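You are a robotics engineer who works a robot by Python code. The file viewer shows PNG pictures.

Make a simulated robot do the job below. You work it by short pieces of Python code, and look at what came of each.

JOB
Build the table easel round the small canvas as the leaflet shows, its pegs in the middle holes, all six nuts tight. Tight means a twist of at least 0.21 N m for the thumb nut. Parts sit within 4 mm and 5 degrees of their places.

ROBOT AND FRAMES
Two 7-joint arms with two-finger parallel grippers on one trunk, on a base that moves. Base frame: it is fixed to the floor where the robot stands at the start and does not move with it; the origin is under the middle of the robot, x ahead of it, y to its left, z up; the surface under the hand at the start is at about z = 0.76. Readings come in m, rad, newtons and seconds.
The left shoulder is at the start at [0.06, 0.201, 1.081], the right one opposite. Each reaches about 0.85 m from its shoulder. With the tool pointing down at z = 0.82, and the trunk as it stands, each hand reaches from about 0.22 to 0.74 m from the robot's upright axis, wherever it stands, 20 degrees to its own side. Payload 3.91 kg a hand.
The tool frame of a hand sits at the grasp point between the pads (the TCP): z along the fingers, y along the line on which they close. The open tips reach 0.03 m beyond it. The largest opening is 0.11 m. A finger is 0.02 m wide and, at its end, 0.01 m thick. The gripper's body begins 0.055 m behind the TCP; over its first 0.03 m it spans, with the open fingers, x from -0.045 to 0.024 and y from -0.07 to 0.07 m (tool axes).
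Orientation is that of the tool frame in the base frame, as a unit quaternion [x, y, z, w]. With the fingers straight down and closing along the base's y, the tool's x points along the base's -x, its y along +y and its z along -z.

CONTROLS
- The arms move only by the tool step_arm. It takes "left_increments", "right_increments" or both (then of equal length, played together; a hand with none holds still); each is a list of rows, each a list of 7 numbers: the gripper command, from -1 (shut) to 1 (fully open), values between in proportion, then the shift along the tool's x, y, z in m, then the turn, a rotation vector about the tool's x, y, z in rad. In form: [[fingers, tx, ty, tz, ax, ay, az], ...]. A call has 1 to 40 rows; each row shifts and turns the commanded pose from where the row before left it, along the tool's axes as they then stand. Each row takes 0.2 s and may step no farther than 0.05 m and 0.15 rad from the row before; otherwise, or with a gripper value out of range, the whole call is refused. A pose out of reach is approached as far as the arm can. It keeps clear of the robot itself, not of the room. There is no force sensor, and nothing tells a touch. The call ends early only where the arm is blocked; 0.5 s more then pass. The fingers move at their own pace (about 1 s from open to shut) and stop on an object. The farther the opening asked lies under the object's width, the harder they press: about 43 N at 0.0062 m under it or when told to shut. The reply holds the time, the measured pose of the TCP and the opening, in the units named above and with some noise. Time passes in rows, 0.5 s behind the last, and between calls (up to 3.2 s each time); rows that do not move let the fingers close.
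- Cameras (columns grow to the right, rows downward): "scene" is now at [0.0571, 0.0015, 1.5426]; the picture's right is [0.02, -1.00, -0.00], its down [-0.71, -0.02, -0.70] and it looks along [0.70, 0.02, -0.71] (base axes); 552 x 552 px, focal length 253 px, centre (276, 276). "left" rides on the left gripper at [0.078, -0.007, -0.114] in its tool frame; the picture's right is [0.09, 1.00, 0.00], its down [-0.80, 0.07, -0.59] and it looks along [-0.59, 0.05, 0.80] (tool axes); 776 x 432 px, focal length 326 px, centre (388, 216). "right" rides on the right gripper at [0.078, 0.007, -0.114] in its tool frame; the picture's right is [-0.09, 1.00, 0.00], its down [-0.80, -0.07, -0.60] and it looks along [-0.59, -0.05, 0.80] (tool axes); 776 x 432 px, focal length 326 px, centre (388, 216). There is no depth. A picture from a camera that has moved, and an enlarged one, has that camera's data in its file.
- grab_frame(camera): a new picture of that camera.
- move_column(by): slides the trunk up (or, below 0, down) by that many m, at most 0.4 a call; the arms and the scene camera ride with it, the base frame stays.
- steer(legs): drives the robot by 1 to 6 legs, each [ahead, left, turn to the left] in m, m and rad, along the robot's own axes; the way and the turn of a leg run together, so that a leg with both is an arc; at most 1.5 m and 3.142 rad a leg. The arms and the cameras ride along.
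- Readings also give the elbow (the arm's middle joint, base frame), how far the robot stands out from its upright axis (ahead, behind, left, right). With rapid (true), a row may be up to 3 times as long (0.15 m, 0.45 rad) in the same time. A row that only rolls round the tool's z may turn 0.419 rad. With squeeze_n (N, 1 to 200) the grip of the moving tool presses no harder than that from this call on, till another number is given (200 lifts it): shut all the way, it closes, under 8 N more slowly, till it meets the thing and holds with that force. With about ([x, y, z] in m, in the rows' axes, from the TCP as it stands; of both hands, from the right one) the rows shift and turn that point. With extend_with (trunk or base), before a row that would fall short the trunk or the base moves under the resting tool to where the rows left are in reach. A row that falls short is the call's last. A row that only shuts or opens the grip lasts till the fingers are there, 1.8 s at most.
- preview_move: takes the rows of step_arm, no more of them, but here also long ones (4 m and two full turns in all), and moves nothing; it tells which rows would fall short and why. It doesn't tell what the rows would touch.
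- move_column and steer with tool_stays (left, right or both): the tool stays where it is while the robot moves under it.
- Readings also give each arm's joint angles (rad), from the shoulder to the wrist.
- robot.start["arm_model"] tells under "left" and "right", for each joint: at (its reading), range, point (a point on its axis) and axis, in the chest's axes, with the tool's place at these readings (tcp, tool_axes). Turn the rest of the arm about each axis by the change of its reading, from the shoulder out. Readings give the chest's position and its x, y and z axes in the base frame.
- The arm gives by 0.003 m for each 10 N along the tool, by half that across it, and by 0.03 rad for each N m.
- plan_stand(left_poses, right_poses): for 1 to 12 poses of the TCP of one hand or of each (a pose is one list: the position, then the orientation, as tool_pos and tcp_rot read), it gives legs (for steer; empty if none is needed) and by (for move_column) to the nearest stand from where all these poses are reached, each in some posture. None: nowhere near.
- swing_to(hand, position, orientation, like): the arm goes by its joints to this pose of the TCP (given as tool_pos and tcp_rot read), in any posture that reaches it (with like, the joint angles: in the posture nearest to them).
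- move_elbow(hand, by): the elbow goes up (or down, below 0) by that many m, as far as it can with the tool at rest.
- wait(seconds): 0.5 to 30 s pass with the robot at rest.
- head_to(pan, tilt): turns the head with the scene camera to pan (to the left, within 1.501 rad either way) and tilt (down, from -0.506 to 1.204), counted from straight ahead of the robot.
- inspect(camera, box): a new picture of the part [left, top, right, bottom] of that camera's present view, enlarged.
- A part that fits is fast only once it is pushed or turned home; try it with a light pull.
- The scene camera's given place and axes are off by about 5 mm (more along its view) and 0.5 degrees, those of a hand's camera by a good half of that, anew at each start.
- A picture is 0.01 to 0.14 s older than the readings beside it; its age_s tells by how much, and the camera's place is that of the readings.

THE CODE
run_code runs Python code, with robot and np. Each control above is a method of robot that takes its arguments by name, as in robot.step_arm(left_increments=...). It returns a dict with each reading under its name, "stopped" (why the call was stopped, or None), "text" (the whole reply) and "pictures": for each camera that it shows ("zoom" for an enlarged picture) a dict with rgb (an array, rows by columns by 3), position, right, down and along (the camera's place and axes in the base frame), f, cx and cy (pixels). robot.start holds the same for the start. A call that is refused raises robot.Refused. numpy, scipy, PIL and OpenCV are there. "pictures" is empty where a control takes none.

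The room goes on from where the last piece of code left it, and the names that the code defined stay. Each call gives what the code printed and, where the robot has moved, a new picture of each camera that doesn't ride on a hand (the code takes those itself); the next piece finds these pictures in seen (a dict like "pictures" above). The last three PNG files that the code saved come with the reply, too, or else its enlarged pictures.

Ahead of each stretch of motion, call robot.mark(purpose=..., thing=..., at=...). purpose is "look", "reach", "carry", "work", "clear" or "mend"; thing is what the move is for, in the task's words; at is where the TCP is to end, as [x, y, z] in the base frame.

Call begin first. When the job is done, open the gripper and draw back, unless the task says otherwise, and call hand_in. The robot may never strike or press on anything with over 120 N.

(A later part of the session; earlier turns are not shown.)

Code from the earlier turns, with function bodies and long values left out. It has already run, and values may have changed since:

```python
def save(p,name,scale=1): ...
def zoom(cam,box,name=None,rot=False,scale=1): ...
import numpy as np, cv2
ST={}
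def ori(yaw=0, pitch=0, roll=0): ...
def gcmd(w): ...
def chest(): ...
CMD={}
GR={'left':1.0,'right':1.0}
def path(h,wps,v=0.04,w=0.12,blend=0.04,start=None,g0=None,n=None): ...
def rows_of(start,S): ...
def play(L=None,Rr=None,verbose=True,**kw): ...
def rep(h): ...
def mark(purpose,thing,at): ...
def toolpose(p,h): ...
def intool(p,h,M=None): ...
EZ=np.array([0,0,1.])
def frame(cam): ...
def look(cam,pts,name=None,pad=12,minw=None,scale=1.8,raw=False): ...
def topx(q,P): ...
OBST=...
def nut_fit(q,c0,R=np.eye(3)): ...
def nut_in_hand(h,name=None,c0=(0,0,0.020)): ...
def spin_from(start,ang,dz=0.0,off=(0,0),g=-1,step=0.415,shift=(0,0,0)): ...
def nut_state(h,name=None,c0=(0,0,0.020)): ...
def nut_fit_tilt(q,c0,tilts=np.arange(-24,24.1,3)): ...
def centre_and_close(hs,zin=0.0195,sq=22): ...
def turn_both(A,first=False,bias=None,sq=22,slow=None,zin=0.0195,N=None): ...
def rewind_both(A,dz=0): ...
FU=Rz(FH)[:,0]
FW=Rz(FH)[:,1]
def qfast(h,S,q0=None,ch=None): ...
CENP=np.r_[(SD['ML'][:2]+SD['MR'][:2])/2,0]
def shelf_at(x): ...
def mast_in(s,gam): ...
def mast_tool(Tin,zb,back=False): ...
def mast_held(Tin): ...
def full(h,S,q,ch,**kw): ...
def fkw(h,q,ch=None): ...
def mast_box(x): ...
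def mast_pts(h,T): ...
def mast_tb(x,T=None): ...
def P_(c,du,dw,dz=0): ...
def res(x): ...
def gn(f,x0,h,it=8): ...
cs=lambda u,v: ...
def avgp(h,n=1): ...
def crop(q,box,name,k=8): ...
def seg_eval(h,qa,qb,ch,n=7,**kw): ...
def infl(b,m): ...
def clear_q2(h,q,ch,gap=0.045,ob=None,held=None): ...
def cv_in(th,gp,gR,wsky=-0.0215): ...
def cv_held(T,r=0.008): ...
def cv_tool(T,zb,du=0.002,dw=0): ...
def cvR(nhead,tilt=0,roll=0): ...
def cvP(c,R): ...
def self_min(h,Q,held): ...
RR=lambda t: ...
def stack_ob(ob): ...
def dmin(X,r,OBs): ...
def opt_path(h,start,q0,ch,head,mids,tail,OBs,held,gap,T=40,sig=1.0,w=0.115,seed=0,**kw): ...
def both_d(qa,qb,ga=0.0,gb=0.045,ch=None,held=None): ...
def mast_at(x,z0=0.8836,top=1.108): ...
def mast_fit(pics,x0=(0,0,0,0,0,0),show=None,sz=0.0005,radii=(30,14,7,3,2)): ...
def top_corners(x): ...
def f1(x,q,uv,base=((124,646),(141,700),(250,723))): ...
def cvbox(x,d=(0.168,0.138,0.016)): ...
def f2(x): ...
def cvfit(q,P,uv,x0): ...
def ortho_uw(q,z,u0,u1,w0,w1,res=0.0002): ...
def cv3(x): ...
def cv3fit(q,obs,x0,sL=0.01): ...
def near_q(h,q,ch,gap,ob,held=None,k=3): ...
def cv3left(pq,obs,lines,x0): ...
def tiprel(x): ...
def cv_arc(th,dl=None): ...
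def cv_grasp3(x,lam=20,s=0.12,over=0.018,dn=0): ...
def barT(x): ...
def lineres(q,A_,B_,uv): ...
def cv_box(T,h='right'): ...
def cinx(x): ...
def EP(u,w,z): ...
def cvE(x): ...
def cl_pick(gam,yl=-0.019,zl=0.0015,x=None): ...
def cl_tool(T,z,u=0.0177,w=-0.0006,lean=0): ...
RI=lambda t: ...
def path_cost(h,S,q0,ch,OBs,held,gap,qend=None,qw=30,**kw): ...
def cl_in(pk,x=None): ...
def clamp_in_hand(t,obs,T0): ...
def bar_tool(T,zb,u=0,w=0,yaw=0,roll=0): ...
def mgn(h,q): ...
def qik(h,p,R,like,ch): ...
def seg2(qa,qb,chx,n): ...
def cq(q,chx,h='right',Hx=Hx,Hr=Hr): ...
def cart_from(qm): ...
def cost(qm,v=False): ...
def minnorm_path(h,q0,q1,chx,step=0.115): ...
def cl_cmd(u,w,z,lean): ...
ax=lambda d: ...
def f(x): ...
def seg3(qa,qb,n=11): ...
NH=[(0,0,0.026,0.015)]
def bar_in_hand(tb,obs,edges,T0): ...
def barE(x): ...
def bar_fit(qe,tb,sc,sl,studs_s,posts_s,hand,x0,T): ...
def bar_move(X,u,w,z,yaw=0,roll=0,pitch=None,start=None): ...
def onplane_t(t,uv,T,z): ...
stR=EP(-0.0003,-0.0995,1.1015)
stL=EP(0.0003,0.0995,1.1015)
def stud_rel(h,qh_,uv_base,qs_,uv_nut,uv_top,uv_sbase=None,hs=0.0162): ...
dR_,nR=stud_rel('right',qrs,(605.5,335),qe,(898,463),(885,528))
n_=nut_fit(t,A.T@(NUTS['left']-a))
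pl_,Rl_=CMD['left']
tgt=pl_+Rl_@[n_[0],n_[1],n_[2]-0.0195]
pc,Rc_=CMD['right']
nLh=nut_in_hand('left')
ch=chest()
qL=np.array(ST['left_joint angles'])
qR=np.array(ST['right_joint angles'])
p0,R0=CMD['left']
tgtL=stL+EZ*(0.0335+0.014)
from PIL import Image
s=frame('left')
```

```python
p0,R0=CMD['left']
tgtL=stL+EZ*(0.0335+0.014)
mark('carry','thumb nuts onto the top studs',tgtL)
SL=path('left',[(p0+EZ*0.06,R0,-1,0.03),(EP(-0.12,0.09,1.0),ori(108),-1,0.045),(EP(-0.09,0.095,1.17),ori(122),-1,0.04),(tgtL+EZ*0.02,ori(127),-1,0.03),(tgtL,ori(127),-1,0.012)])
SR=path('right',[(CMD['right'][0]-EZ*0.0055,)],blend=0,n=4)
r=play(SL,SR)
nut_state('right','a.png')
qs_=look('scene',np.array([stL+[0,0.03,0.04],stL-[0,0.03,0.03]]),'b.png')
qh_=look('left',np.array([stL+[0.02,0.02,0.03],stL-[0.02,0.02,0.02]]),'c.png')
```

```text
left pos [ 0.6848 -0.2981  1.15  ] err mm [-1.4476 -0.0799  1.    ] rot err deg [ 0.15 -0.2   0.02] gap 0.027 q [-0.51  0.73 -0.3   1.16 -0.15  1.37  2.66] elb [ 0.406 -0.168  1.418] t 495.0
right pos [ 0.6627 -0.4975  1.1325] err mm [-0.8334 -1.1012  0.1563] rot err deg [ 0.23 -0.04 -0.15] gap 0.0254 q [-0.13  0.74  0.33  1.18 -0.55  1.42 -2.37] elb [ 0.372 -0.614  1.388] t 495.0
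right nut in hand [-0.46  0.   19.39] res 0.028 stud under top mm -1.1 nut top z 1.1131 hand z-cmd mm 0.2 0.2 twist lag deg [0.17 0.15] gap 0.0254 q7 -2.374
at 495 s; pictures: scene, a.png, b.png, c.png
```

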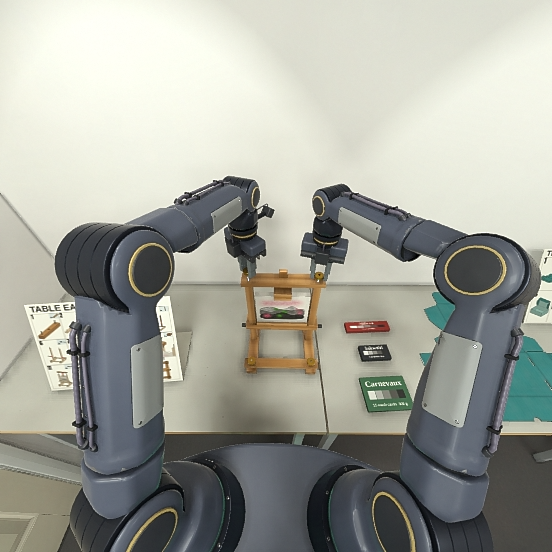

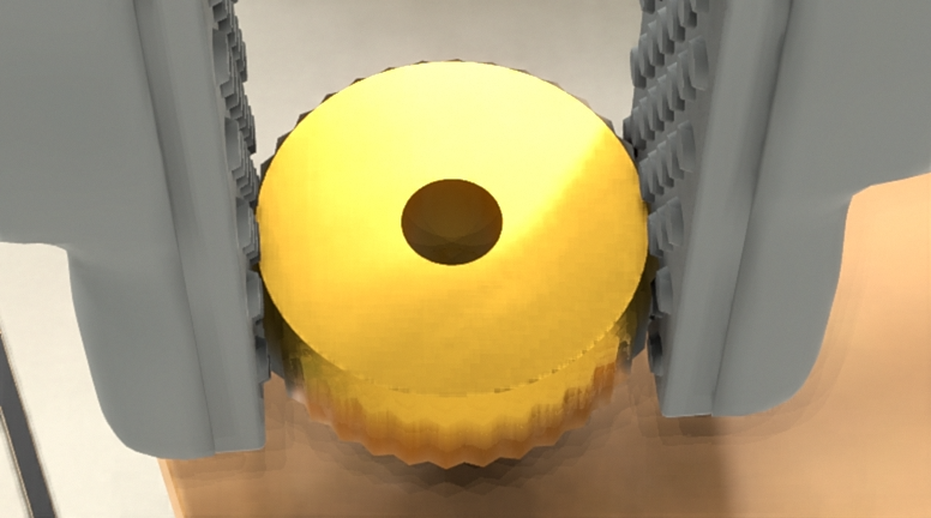

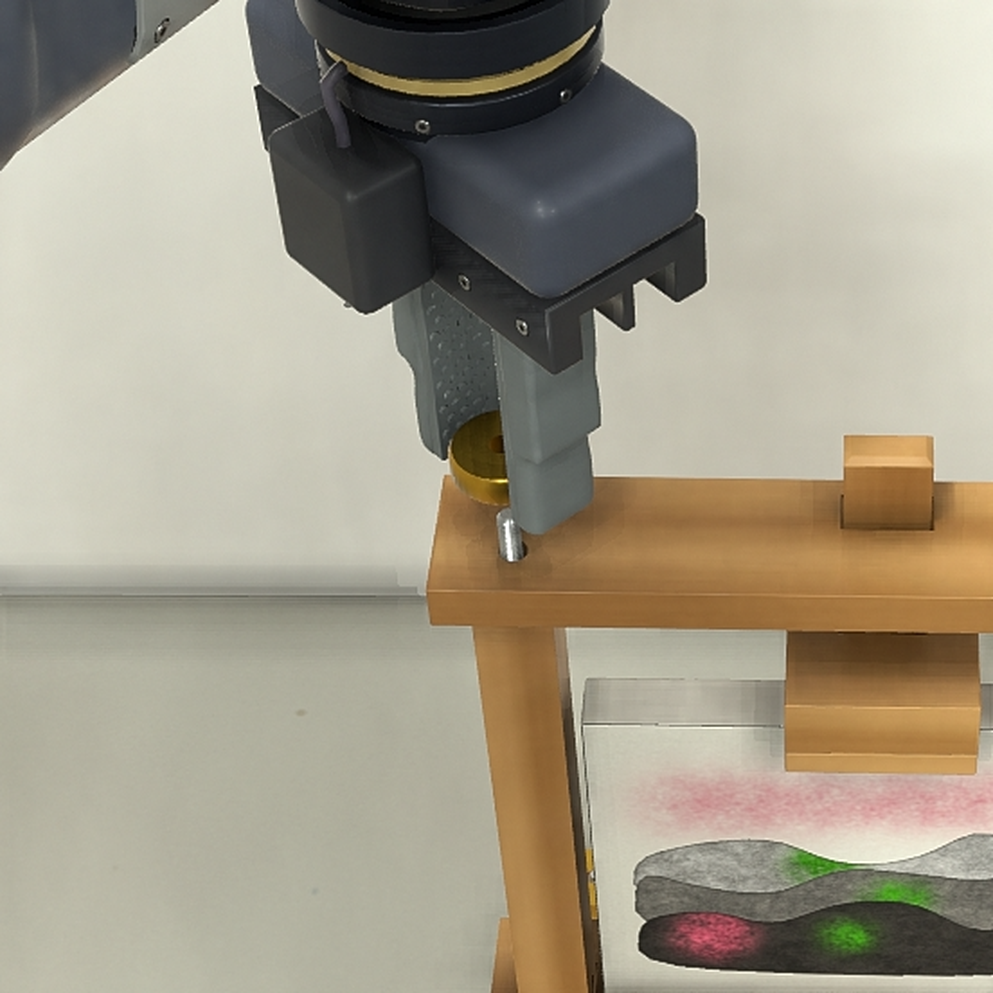

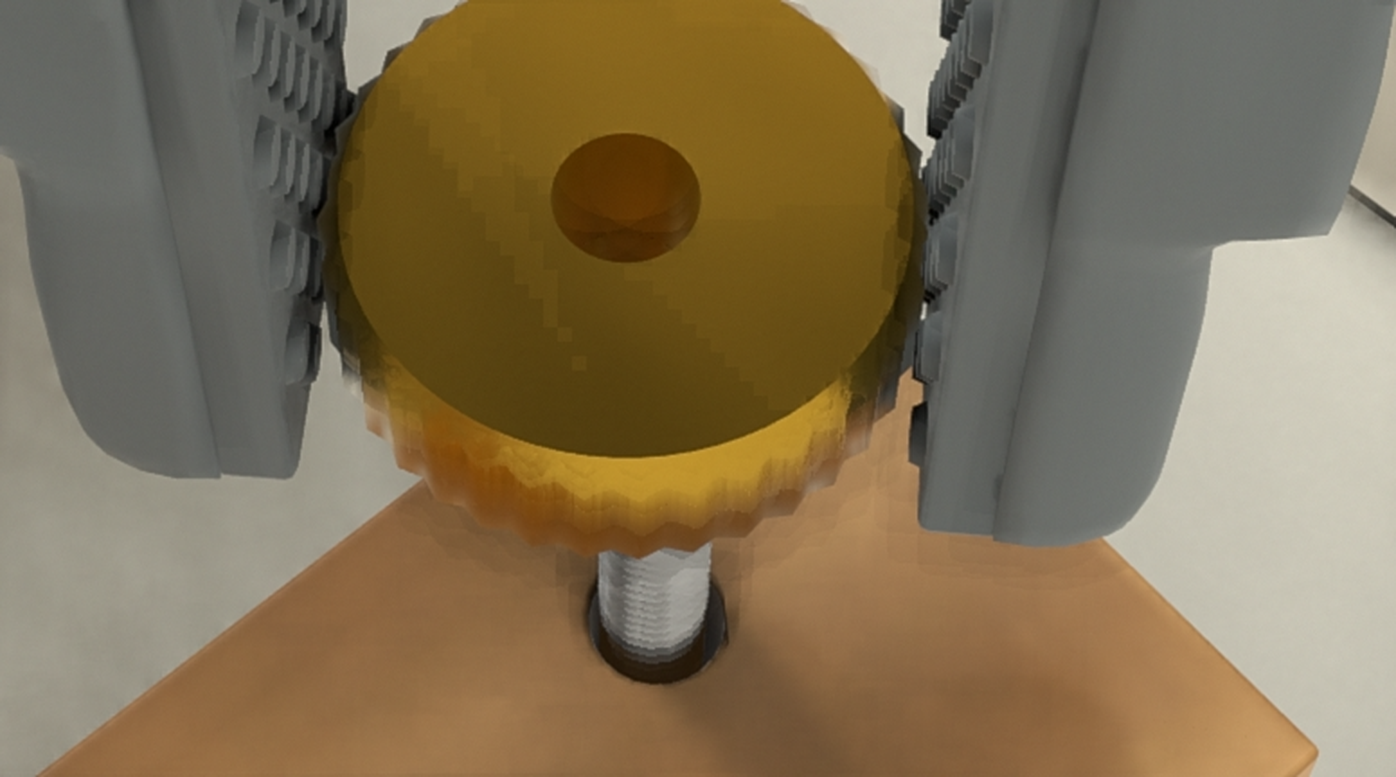

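```python
qs_=look('scene',np.array([stL+[0,0.012,0.025],stL-[0,0.012,0.015]]),'b.png',pad=4)
print(qs_['rgb'].shape)
print(topx(qs_,stL), topx(qh_,stL-EZ*0.0162),topx(qh_,stL))
a,A=toolpose(qh_['raw'],'left');n_=nut_in_hand('left');print(n_*1000, a+A@n_, topx(qs_,a+A@n_))
```

```text
(552, 552, 3)
[496.6 507.8] [634.5 588.7] [636.9 458.9]
[-0.831  -0.0344 20.2928] [ 0.6864 -0.2992  1.13  ] [492.8 429. ]
at 495 s; pictures: b.png
```

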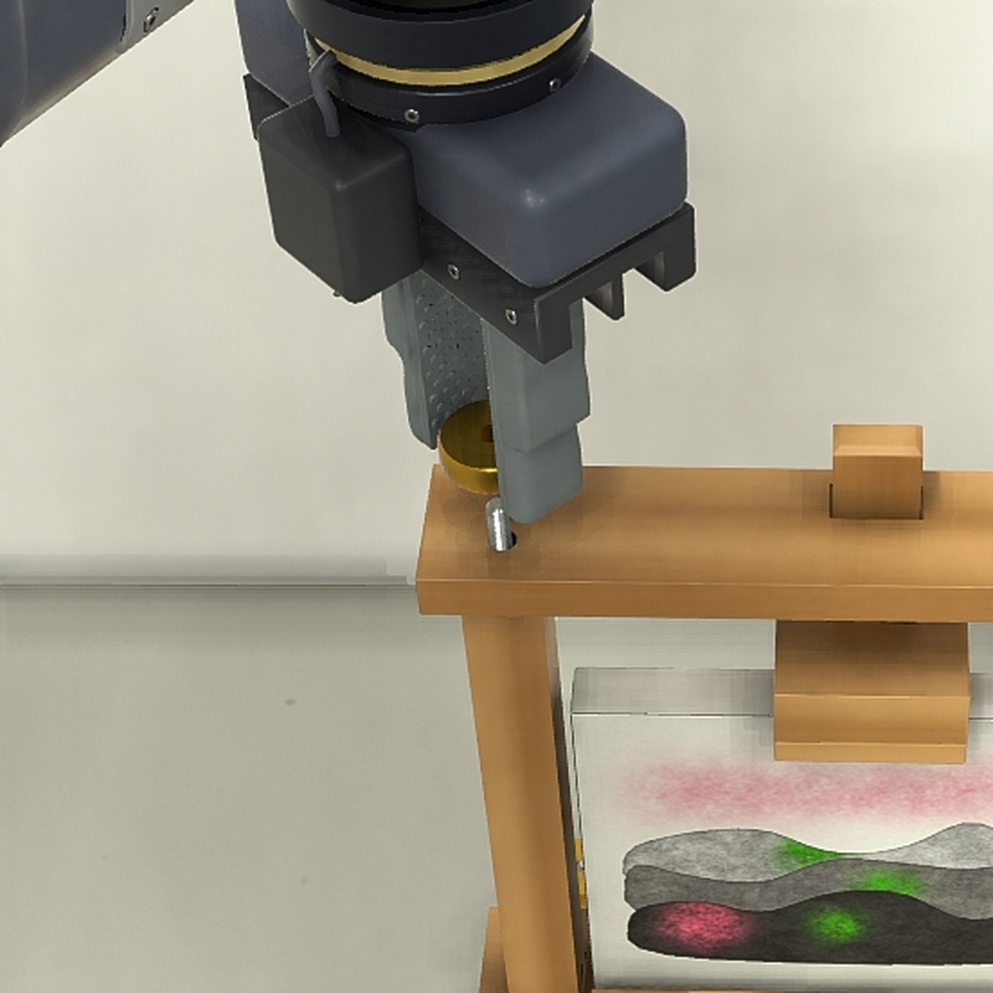

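```python
im=Image.open('b.png').crop((420,385,580,575)).resize((960,1140),Image.BICUBIC)
arr=np.asarray(im).astype(float);arr=255*(arr/255)**0.7
Image.fromarray(arr.astype(np.uint8)).save('c.png')
```

```text
at 495 s; pictures: c.png
```

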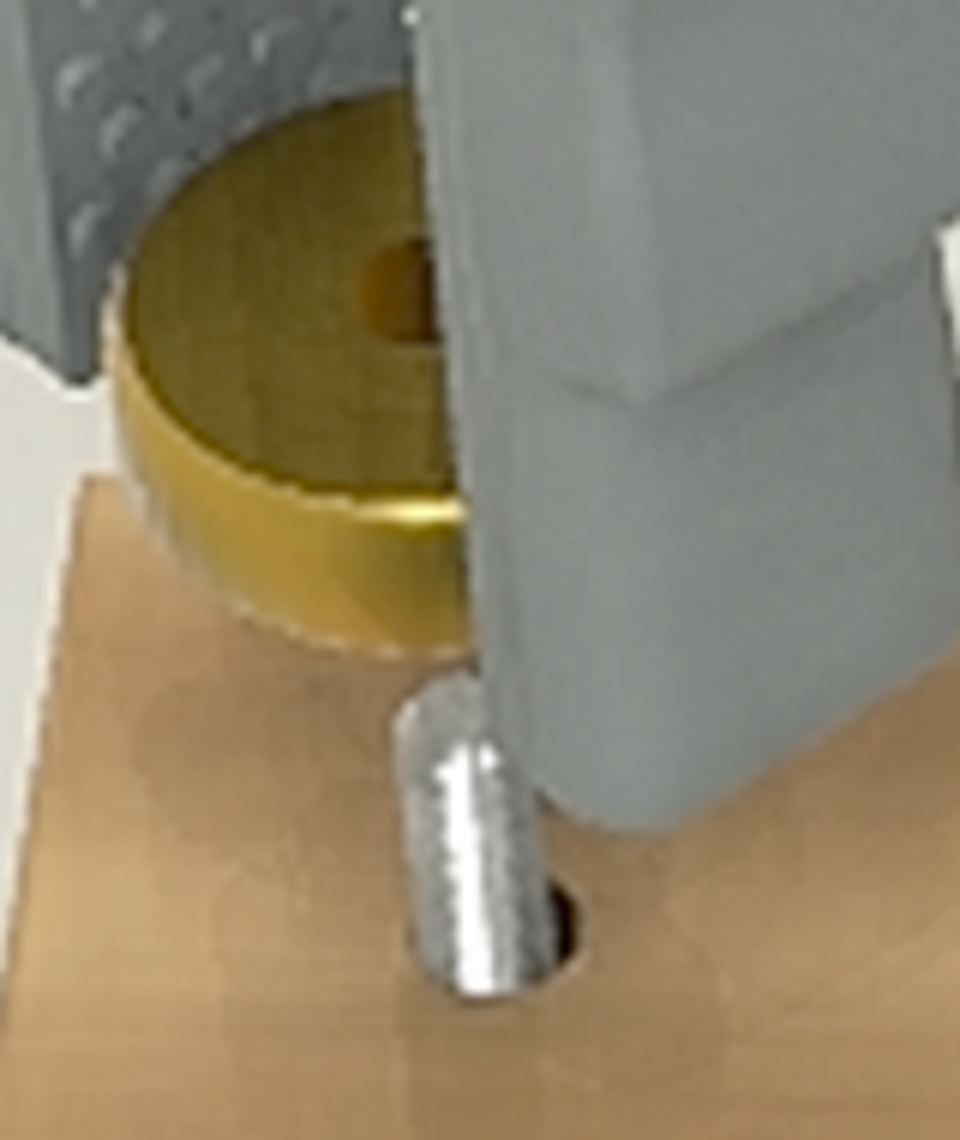

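```python
d,n_=stud_rel('left',qh_,np.array([654,609]),qs_,np.array([491.5,433.2]),np.array([497.2,505.3]))
print(nut_fit.res)
z=zoom('left',[323,146,453,218],'a.png',rot=True,scale=1.2);t=intool(z,'left');print(nut_fit_tilt(t,(0,0,0.02)))
z=zoom('right',[323,146,453,218],'b.png',rot=True,scale=1.2);t=intool(z,'right');print(nut_fit_tilt(t,(0,0,0.02)))
print(d*1000)
```

```text
left nut in hand [-0.83 -0.04 20.28] stud top - nut bottom: u,w,z [  1.48   1.02 -13.86] [ 0.   0.   0.4  0.  -0.4 -0.1 -0.4  0.2 -0.3] [0.12 0.14 0.38 1.44 0.2  1.39]
0.012414313958728895
(np.float64(0.012240893570509854), np.float64(0.0), array([-0.0008, -0.    ,  0.0203]))
(np.float64(0.021004487328063568), np.float64(0.0), array([-0.0005, -0.    ,  0.0195]))
[  1.596    0.8209 -13.857 ]
at 495 s; pictures: a.png, b.png
```

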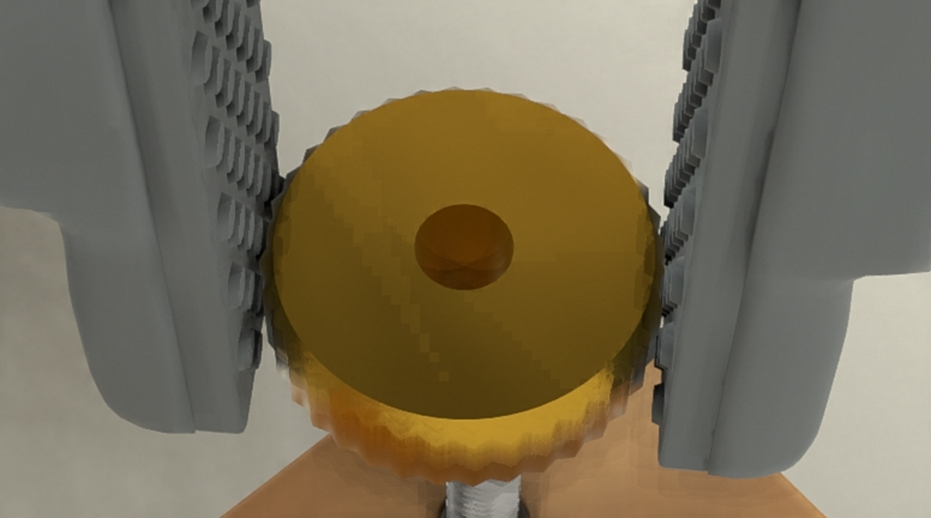

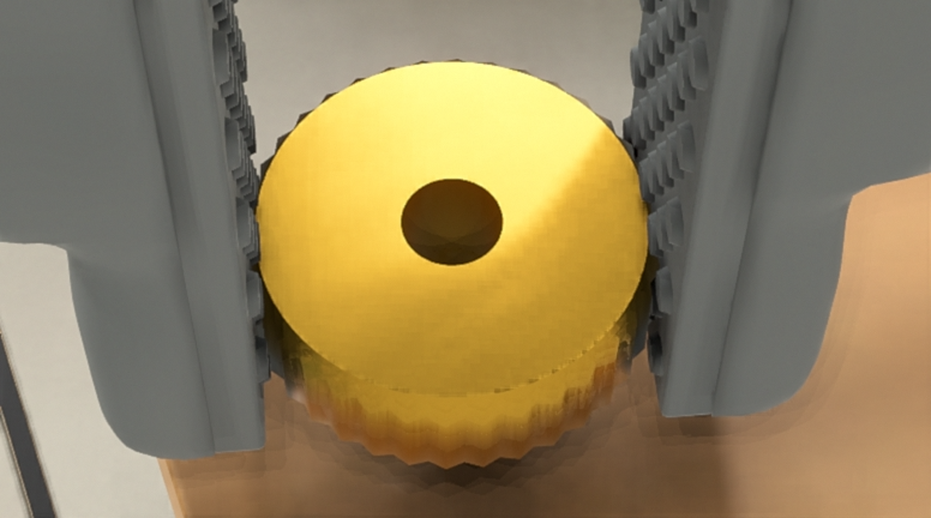

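```python
SL=path('left',[(CMD['left'][0]+np.array([d[0],d[1],-0.005]),),(CMD['left'][0]+np.array([d[0],d[1],-0.0115]),)],blend=0,n=3)
SR=path('right',[(CMD['right'][0]-EZ*0.0088,)],blend=0,n=3)
r=play(SL,SR)
nut_state('right','a.png')
qs_=look('scene',np.array([stL+[0,0.012,0.025],stL-[0,0.012,0.015]]),'b.png',pad=4)
im=Image.open('b.png').crop((420,420,580,580)).resize((960,960),Image.BICUBIC)
arr=np.asarray(im).astype(float);arr=255*(arr/255)**0.7
Image.fromarray(arr.astype(np.uint8)).save('b.png')
qh_=look('left',np.array([stL+[0.02,0.02,0.03],stL-[0.02,0.02,0.02]]),'c.png')
```

```text
left pos [ 0.6862 -0.2978  1.138 ] err mm [-1.6436 -0.6008  0.5   ] rot err deg [ 0.15 -0.2   0.02] gap 0.027 q [-0.5   0.74 -0.3   1.18 -0.14  1.34  2.66] elb [ 0.405 -0.167  1.414] t 496.1
right pos [ 0.6618 -0.497   1.1253] err mm [-1.7334 -0.6012  1.7563] rot err deg [ 0.13  0.09 -0.15] gap 0.0254 q [-0.13  0.75  0.32  1.2  -0.55  1.4  -2.37] elb [ 0.375 -0.612  1.383] t 496.1
right nut in hand [-0.36  0.   19.28] res 0.02 stud under top mm 2.6 nut top z 1.1054 hand z-cmd mm 1.1 1.8 twist lag deg [0.21 0.15] gap 0.0254 q7 -2.367
at 496 s; pictures: scene, a.png, b.png, c.png
```

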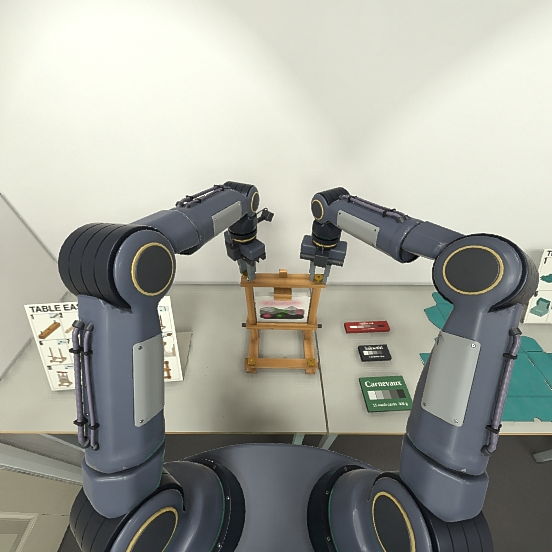

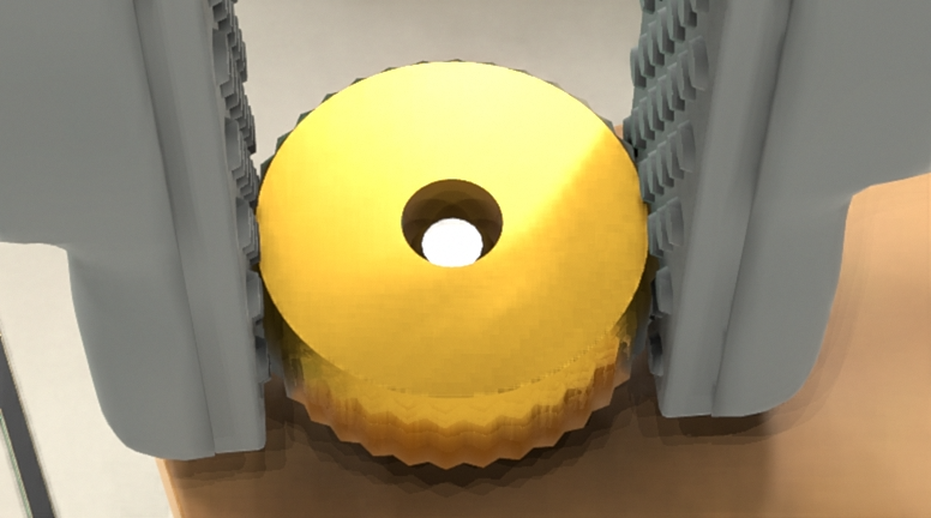

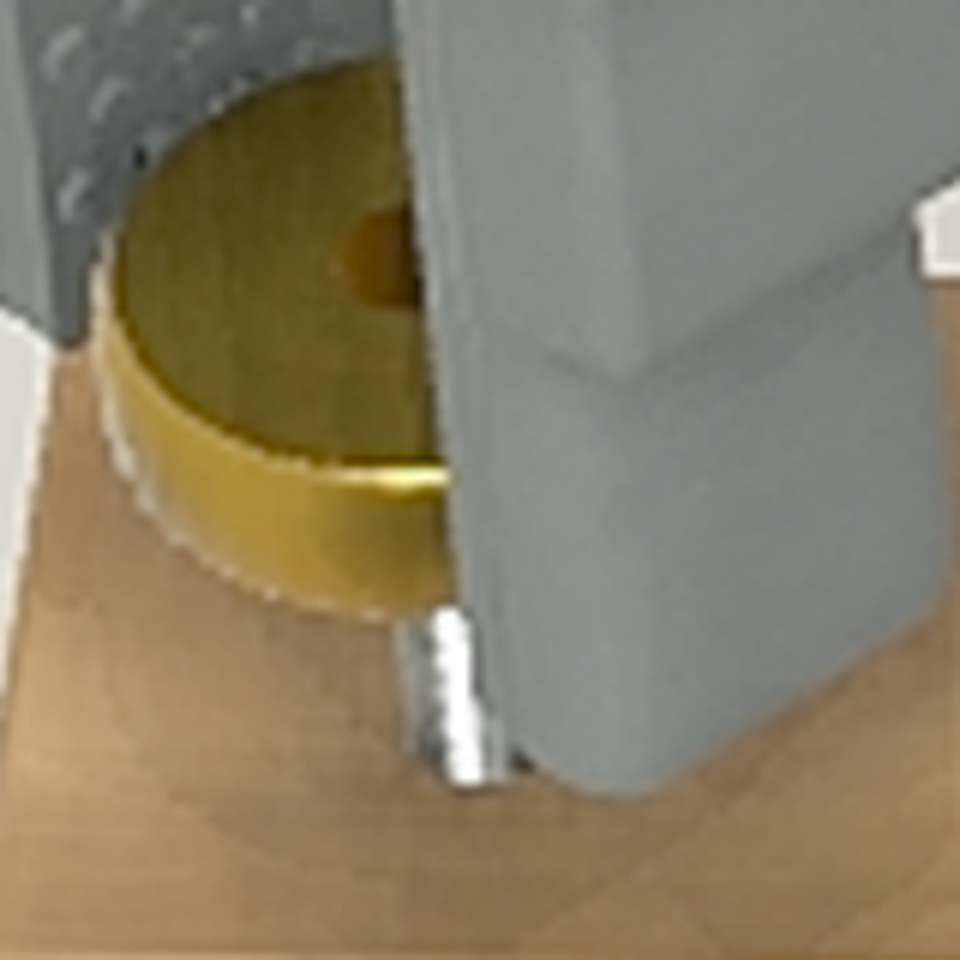

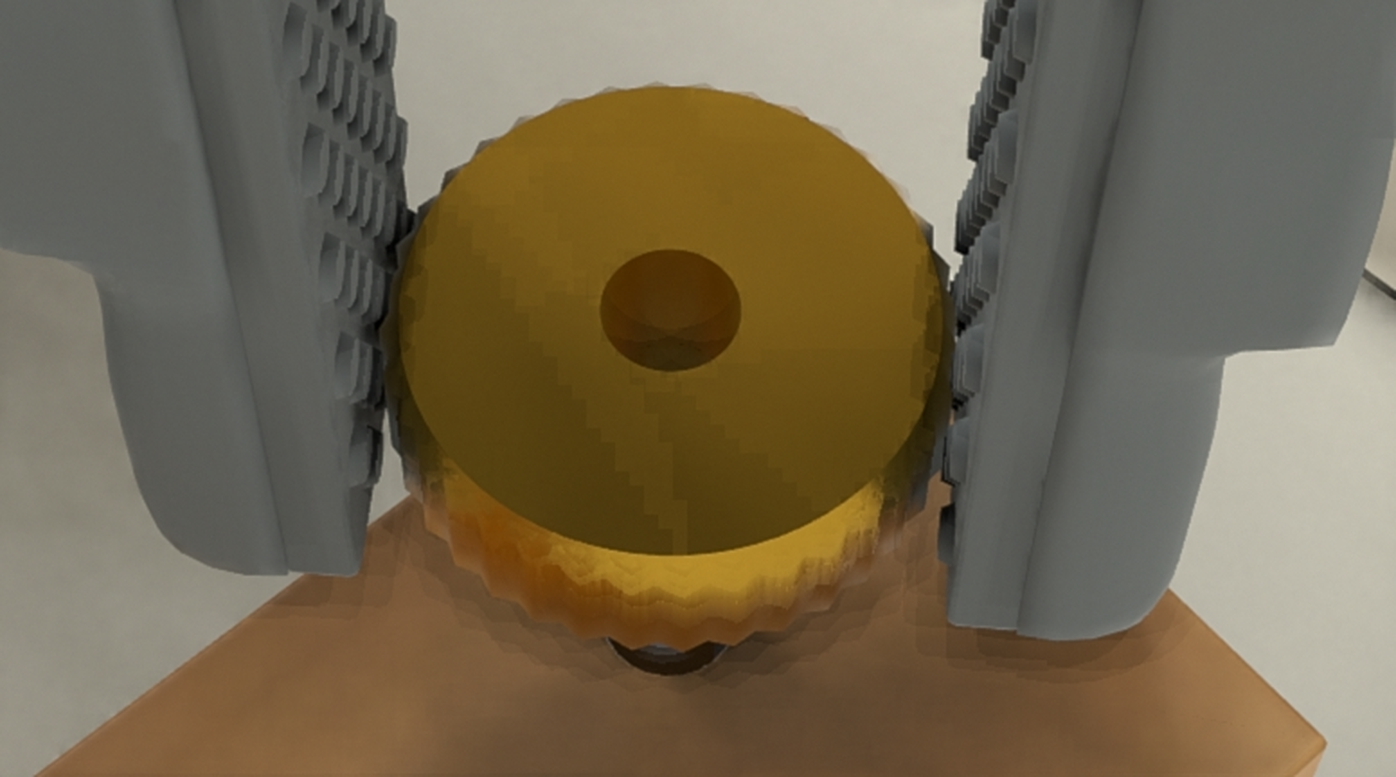

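```python
d,n_=stud_rel('left',qh_,np.array([666,603]),qs_,np.array([488.0,462.8]),np.array([494.4,505.4]));print(d*1000)
```

```text
left nut in hand [-0.81 -0.04 20.24] stud top - nut bottom: u,w,z [-0.01 -0.17 -1.74] [-0.1  0.1  0.5  0.1 -0.5 -0.1 -0.4 -0.  -0.4] [0.13 0.14 0.38 1.44 0.2  1.41]
[-0.03   -0.1699 -1.7386]
at 496 s; pictures: 2278_zoom.png
```

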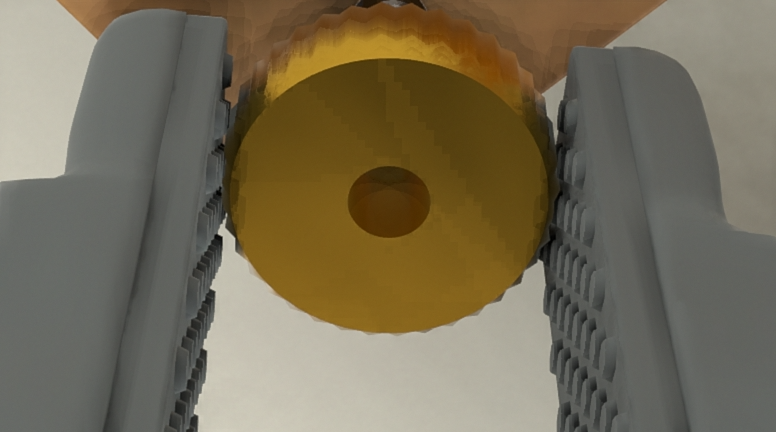

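```python
SL=path('left',[(CMD['left'][0]+np.array([0,0,-0.0065]),)],blend=0,n=3)
r=play(SL,None)
nut_state('left','a.png')
qs_=look('scene',np.array([stL+[0,0.012,0.025],stL-[0,0.012,0.015]]),'b.png',pad=4)
```

```text
left pos [ 0.6865 -0.2983  1.1313] err mm [-1.3436 -1.1008  0.3   ] rot err deg [ 0.   -0.26  0.02] gap 0.027 q [-0.5   0.74 -0.3   1.2  -0.14  1.32  2.66] elb [ 0.408 -0.169  1.413] t 496.9
left nut in hand [-0.82 -0.04 20.26] res 0.01 stud under top mm -1.5 nut top z 1.112 hand z-cmd mm 1.3 0.3 twist lag deg [-0.14 -0.02] gap 0.027 q7 2.658
at 497 s; pictures: scene, a.png, b.png
```

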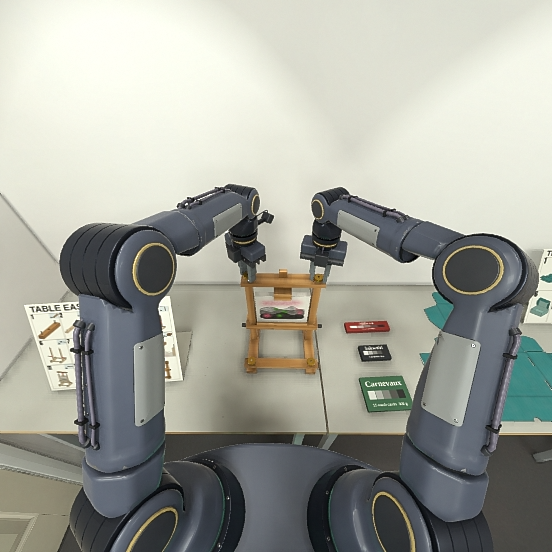

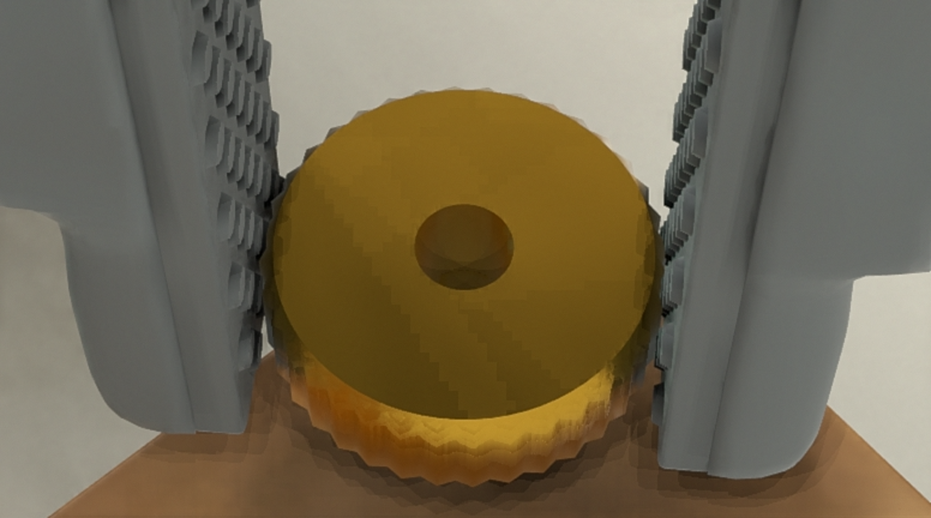

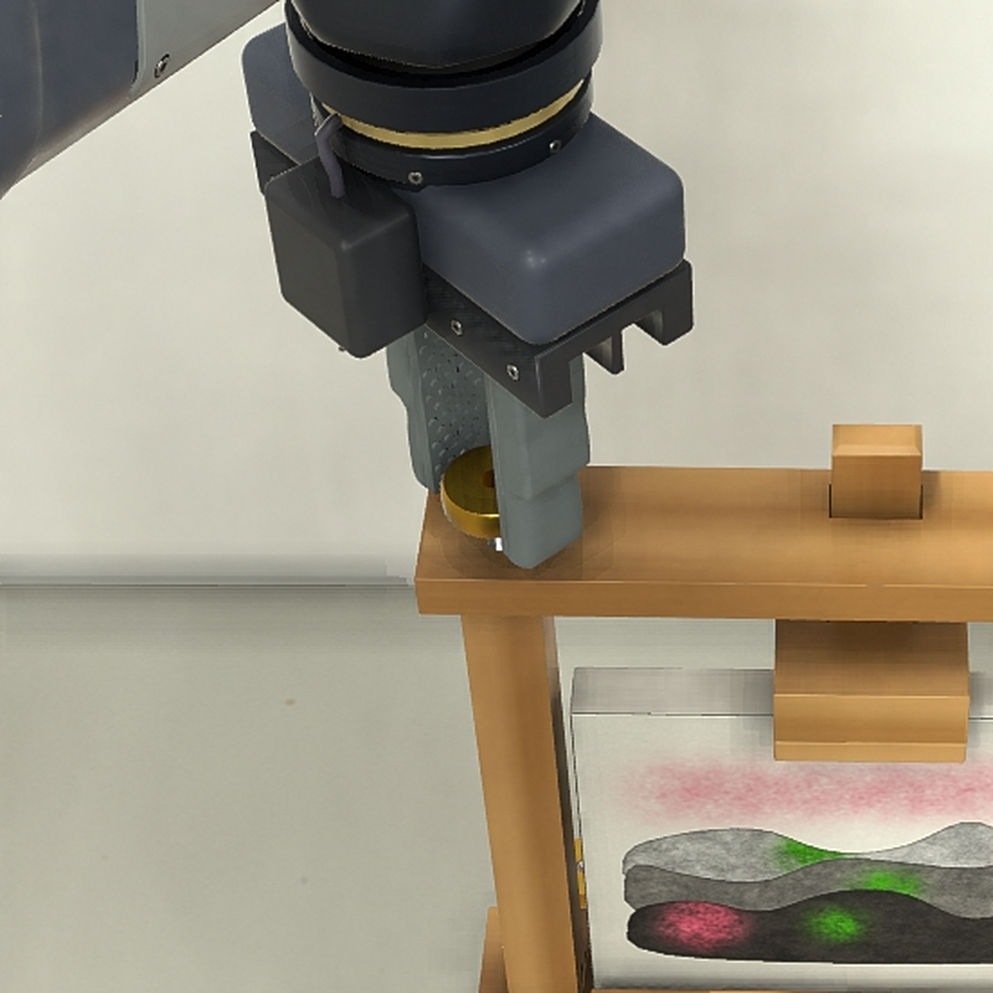

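```python
SL=path('left',[(CMD['left'][0]+np.array([0,0,-0.0072]),)],blend=0,n=2)
r=play(SL,None)
nL,_=nut_state('left','a.png');nR,_=nut_state('right','b.png')
ch=chest();qL=np.array(ST['left_joint angles']);qR=np.array(ST['right_joint angles'])
for aL,aR in((5.4,5.2),(5.0,5.4)):
    SL=spin_from(CMD['left'],aL);SR=spin_from(CMD['right'],aR)
    QL,_=qfast('left',SL,qL,ch);QR,_=qfast('right',SR,qR,ch)
    n=max(len(QL),len(QR))
    print(aL,aR,len(QL),len(QR),QL[-1].round(2),QR[-1].round(2))
    print([round(both_d(QL[min(i,len(QL)-1)],QR[min(i,len(QR)-1)],0.037,0.037)*1000) for i in range(n)])
pv=robot.preview_move(left_increments=rows_of(CMD['left'],spin_from(CMD['left'],5.4)) ,right_increments=None) if False else None
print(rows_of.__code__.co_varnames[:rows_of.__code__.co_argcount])
```

```text
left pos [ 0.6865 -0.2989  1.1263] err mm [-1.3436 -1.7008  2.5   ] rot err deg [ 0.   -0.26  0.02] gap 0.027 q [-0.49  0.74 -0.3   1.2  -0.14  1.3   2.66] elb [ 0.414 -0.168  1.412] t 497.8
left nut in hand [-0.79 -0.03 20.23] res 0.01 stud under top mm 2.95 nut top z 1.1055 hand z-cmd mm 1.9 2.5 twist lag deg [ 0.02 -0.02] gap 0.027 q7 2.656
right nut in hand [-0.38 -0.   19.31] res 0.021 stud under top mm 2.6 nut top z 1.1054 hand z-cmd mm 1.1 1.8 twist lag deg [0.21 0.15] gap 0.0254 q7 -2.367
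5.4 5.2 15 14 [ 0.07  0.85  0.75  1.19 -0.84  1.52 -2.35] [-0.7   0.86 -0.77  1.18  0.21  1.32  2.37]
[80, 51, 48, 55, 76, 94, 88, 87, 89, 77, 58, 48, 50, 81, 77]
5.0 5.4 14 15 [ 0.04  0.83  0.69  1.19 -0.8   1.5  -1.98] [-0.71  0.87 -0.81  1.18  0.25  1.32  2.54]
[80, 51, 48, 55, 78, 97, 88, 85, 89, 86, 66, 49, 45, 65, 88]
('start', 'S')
at 498 s; pictures: scene, a.png, b.png
```

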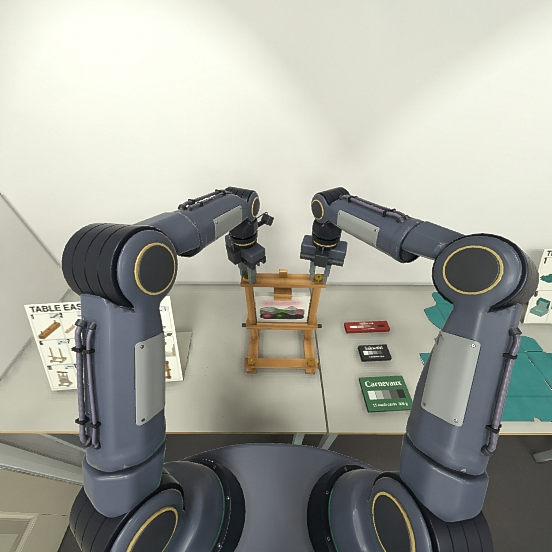

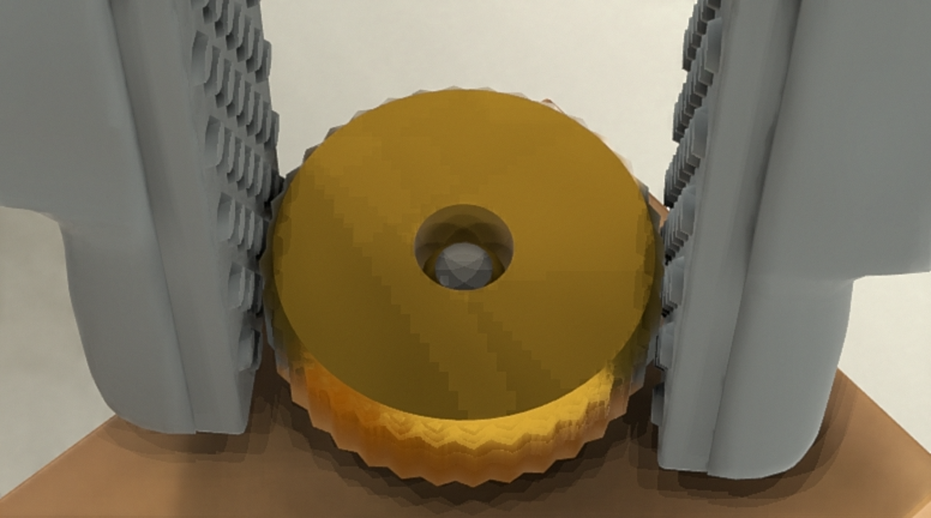

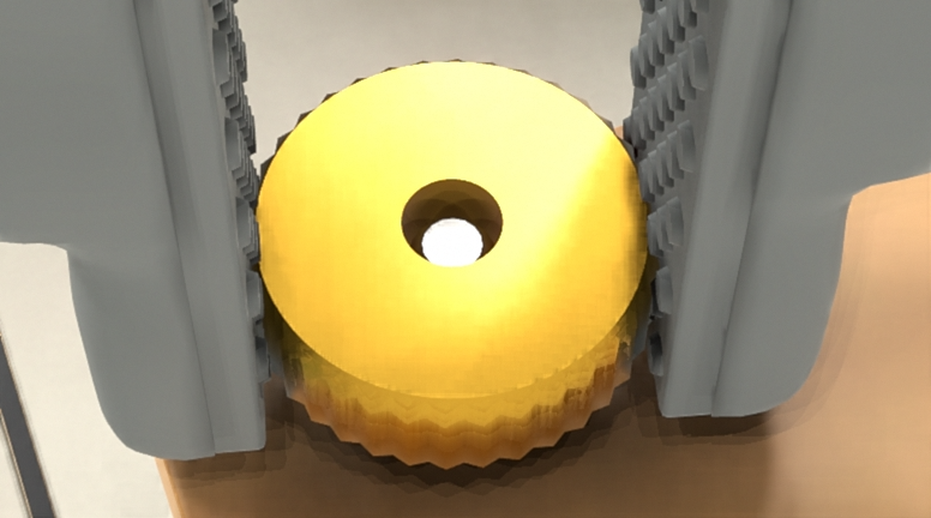

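```python
mark('work','screw the two top thumb nuts down',CMD['right'][0])
r=turn_both({'left':5.3,'right':5.3},first=True,N={'left':nL,'right':nR})
print(r['stopped']);rep('left');rep('right')
nL,dL=nut_state('left','a.png');nR,dR=nut_state('right','b.png')
```

```text
None
left pos [ 0.6873 -0.2957  1.1258] err mm [-0.881   0.8333  2.8435] rot err deg [-0.11 -0.23  0.22] gap 0.027 q [ 0.06  0.83  0.72  1.21 -0.81  1.5  -2.26] elb [ 0.473 -0.065  1.352] t 500.8
right pos [ 0.6614 -0.4958  1.1241] err mm [-2.0973  0.2422  1.3998] rot err deg [ 0.03 -0.11 -0.25] gap 0.0254 q [-0.72  0.86 -0.81  1.2   0.24  1.31  2.45] elb [ 0.358 -0.469  1.408] t 500.8
left nut in hand [-0.77  0.   20.  ] res 0.015 stud under top mm 1.75 nut top z 1.1052 hand z-cmd mm 2.3 2.8 twist lag deg [-0.35 -0.22] gap 0.027 q7 -2.255
right nut in hand [-0.26  0.02 19.17] res 0.02 stud under top mm 1.85 nut top z 1.1035 hand z-cmd mm -0.0 1.4 twist lag deg [0.36 0.25] gap 0.0254 q7 2.454
at 501 s; pictures: scene, a.png, b.png
```

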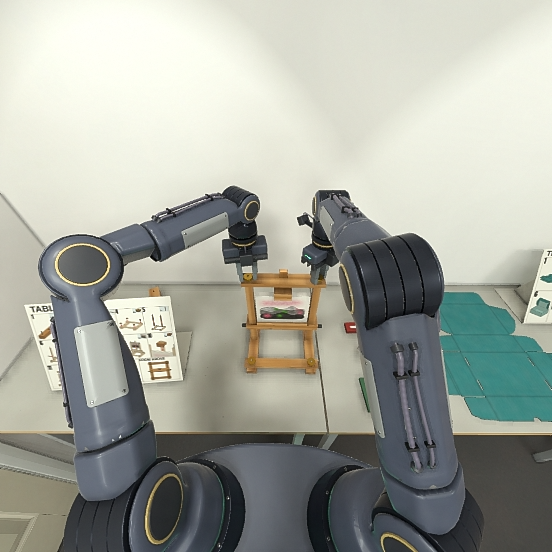

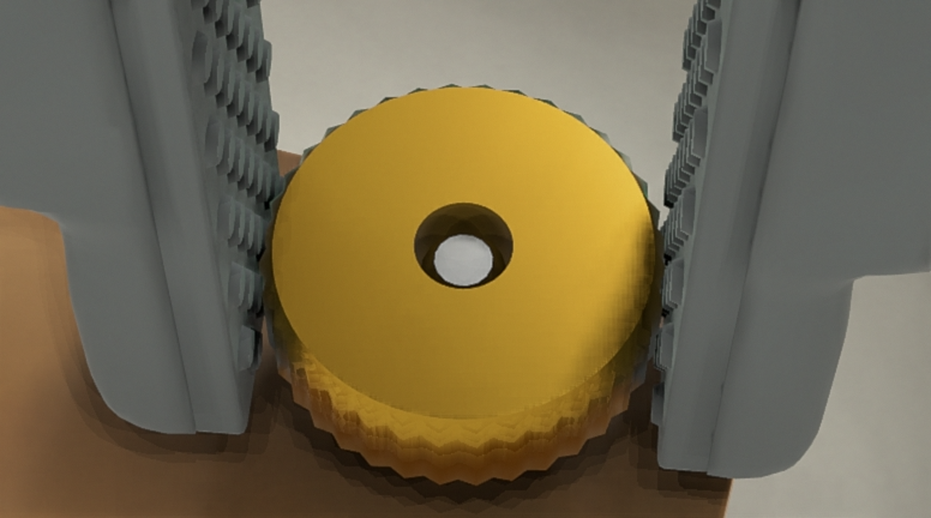

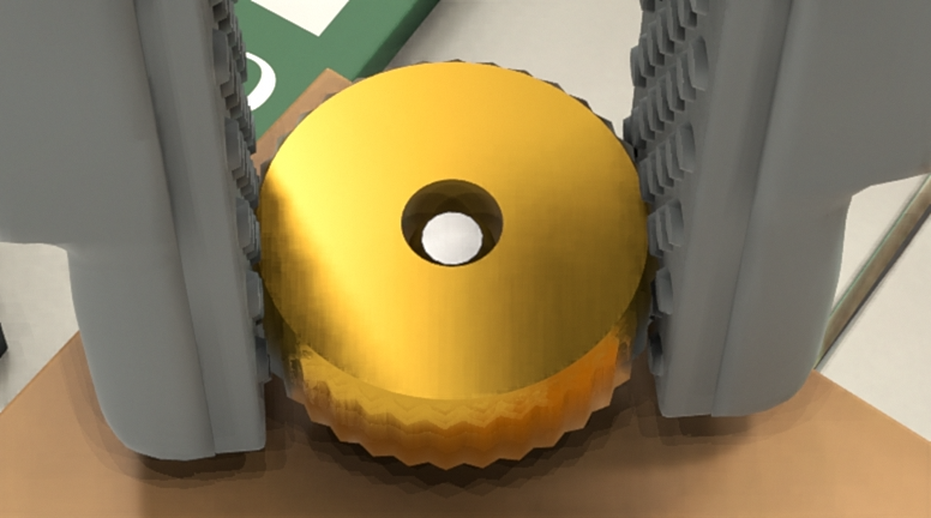

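```python
r=rewind_both({'left':5.45,'right':5.55},dz=-0.0007)
print(r['stopped']);rep('left');rep('right')
nL,dL=nut_state('left','a.png');nR,dR=nut_state('right','b.png')
```

```text
None
left pos [ 0.6865 -0.2985  1.1234] err mm [-1.681  -1.9667 -0.2565] rot err deg [ 0.21 -0.09  0.25] gap 0.0372 q [-0.51  0.75 -0.34  1.21 -0.12  1.3   2.8 ] elb [ 0.413 -0.174  1.415] t 504.7
right pos [ 0.6634 -0.4974  1.1232] err mm [-0.0973 -1.3578 -0.2002] rot err deg [-0.11  0.12 -0.12] gap 0.0373 q [-0.1   0.76  0.37  1.2  -0.58  1.41 -2.6 ] elb [ 0.377 -0.619  1.382] t 504.7
left nut in hand [-0.4   0.2  18.19] res 0.021 stud under top mm 1.9 nut top z 1.1055 hand z-cmd mm -0.0 -0.3 twist lag deg [-0.4  -0.25] gap 0.0372 q7 2.8
right nut in hand [-0.85 -0.28 18.89] res 0.017 stud under top mm 1.8 nut top z 1.103 hand z-cmd mm -1.6 -0.2 twist lag deg [0.19 0.12] gap 0.0373 q7 -2.599
at 505 s; pictures: scene, a.png, b.png
```

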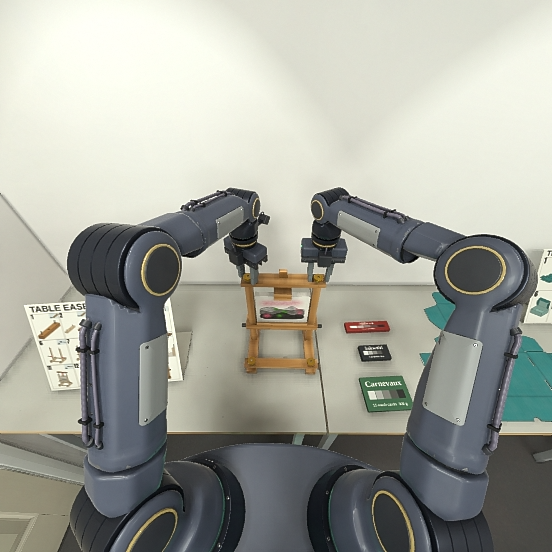

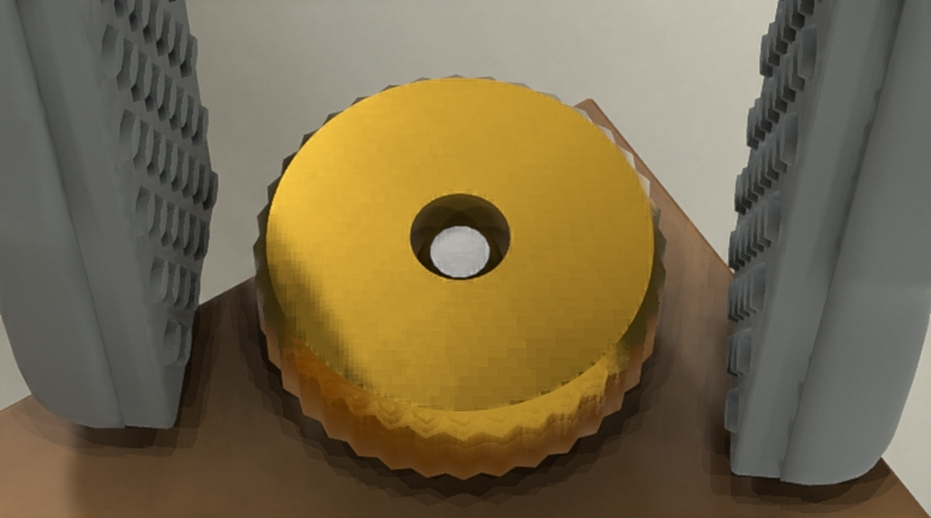

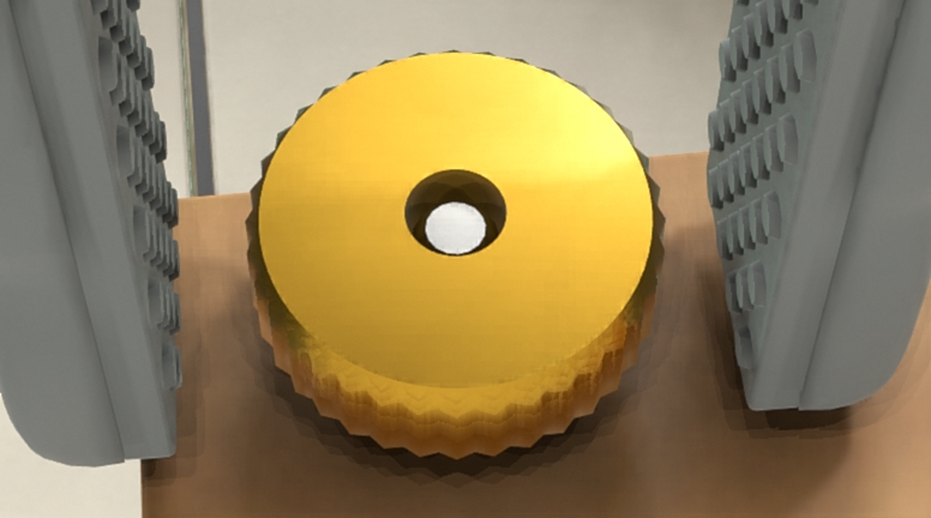

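```python
def clear_turn(aL,aR):
    ch=chest();qL=np.array(ST['left_joint angles']);qR=np.array(ST['right_joint angles'])
    QL,_=qfast('left',spin_from(CMD['left'],aL),qL,ch);QR,_=qfast('right',spin_from(CMD['right'],aR),qR,ch)
    n=max(len(QL),len(QR));D=[round(both_d(QL[min(i,len(QL)-1)],QR[min(i,len(QR)-1)],0.037,0.037)*1000) for i in range(n)]
    print('q7 ends',QL[-1][6].round(2),QR[-1][6].round(2),'clear',min(D));return min(D),QL[-1][6],QR[-1][6]
c_,a_,b_=clear_turn(5.8,5.8)
assert c_>35 and abs(a_)<2.9 and abs(b_)<2.9
r=turn_both({'left':5.8,'right':5.8},N={'left':nL,'right':nR})
print(r['stopped']);rep('left');rep('right')
nL,dL=nut_state('left','a.png');nR,dR=nut_state('right','b.png')
```

```text
q7 ends -2.59 2.68 clear 43
None
left pos [ 0.6863 -0.2971  1.1241] err mm [-1.46   -0.7033  0.0599] rot err deg [-0.13 -0.1  -0.07] gap 0.0268 q [ 0.09  0.85  0.78  1.21 -0.86  1.52 -2.59] elb [ 0.478 -0.063  1.344] t 509.0
right pos [ 0.6625 -0.4966  1.1228] err mm [-0.1968 -0.949  -0.2822] rot err deg [-0.09 -0.13 -0.31] gap 0.0255 q [-0.75  0.87 -0.86  1.2   0.28  1.32  2.68] elb [ 0.358 -0.46   1.405] t 509.0
left nut in hand [-0.3  -0.01 19.58] res 0.019 stud under top mm 1.1 nut top z 1.1036 hand z-cmd mm -0.9 0.1 twist lag deg [0.17 0.07] gap 0.0268 q7 -2.588
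right nut in hand [-0.04 -0.01 19.39] res 0.017 stud under top mm 1.1 nut top z 1.1026 hand z-cmd mm -1.1 -0.3 twist lag deg [0.43 0.31] gap 0.0255 q7 2.679
at 509 s; pictures: scene, a.png, b.png
```

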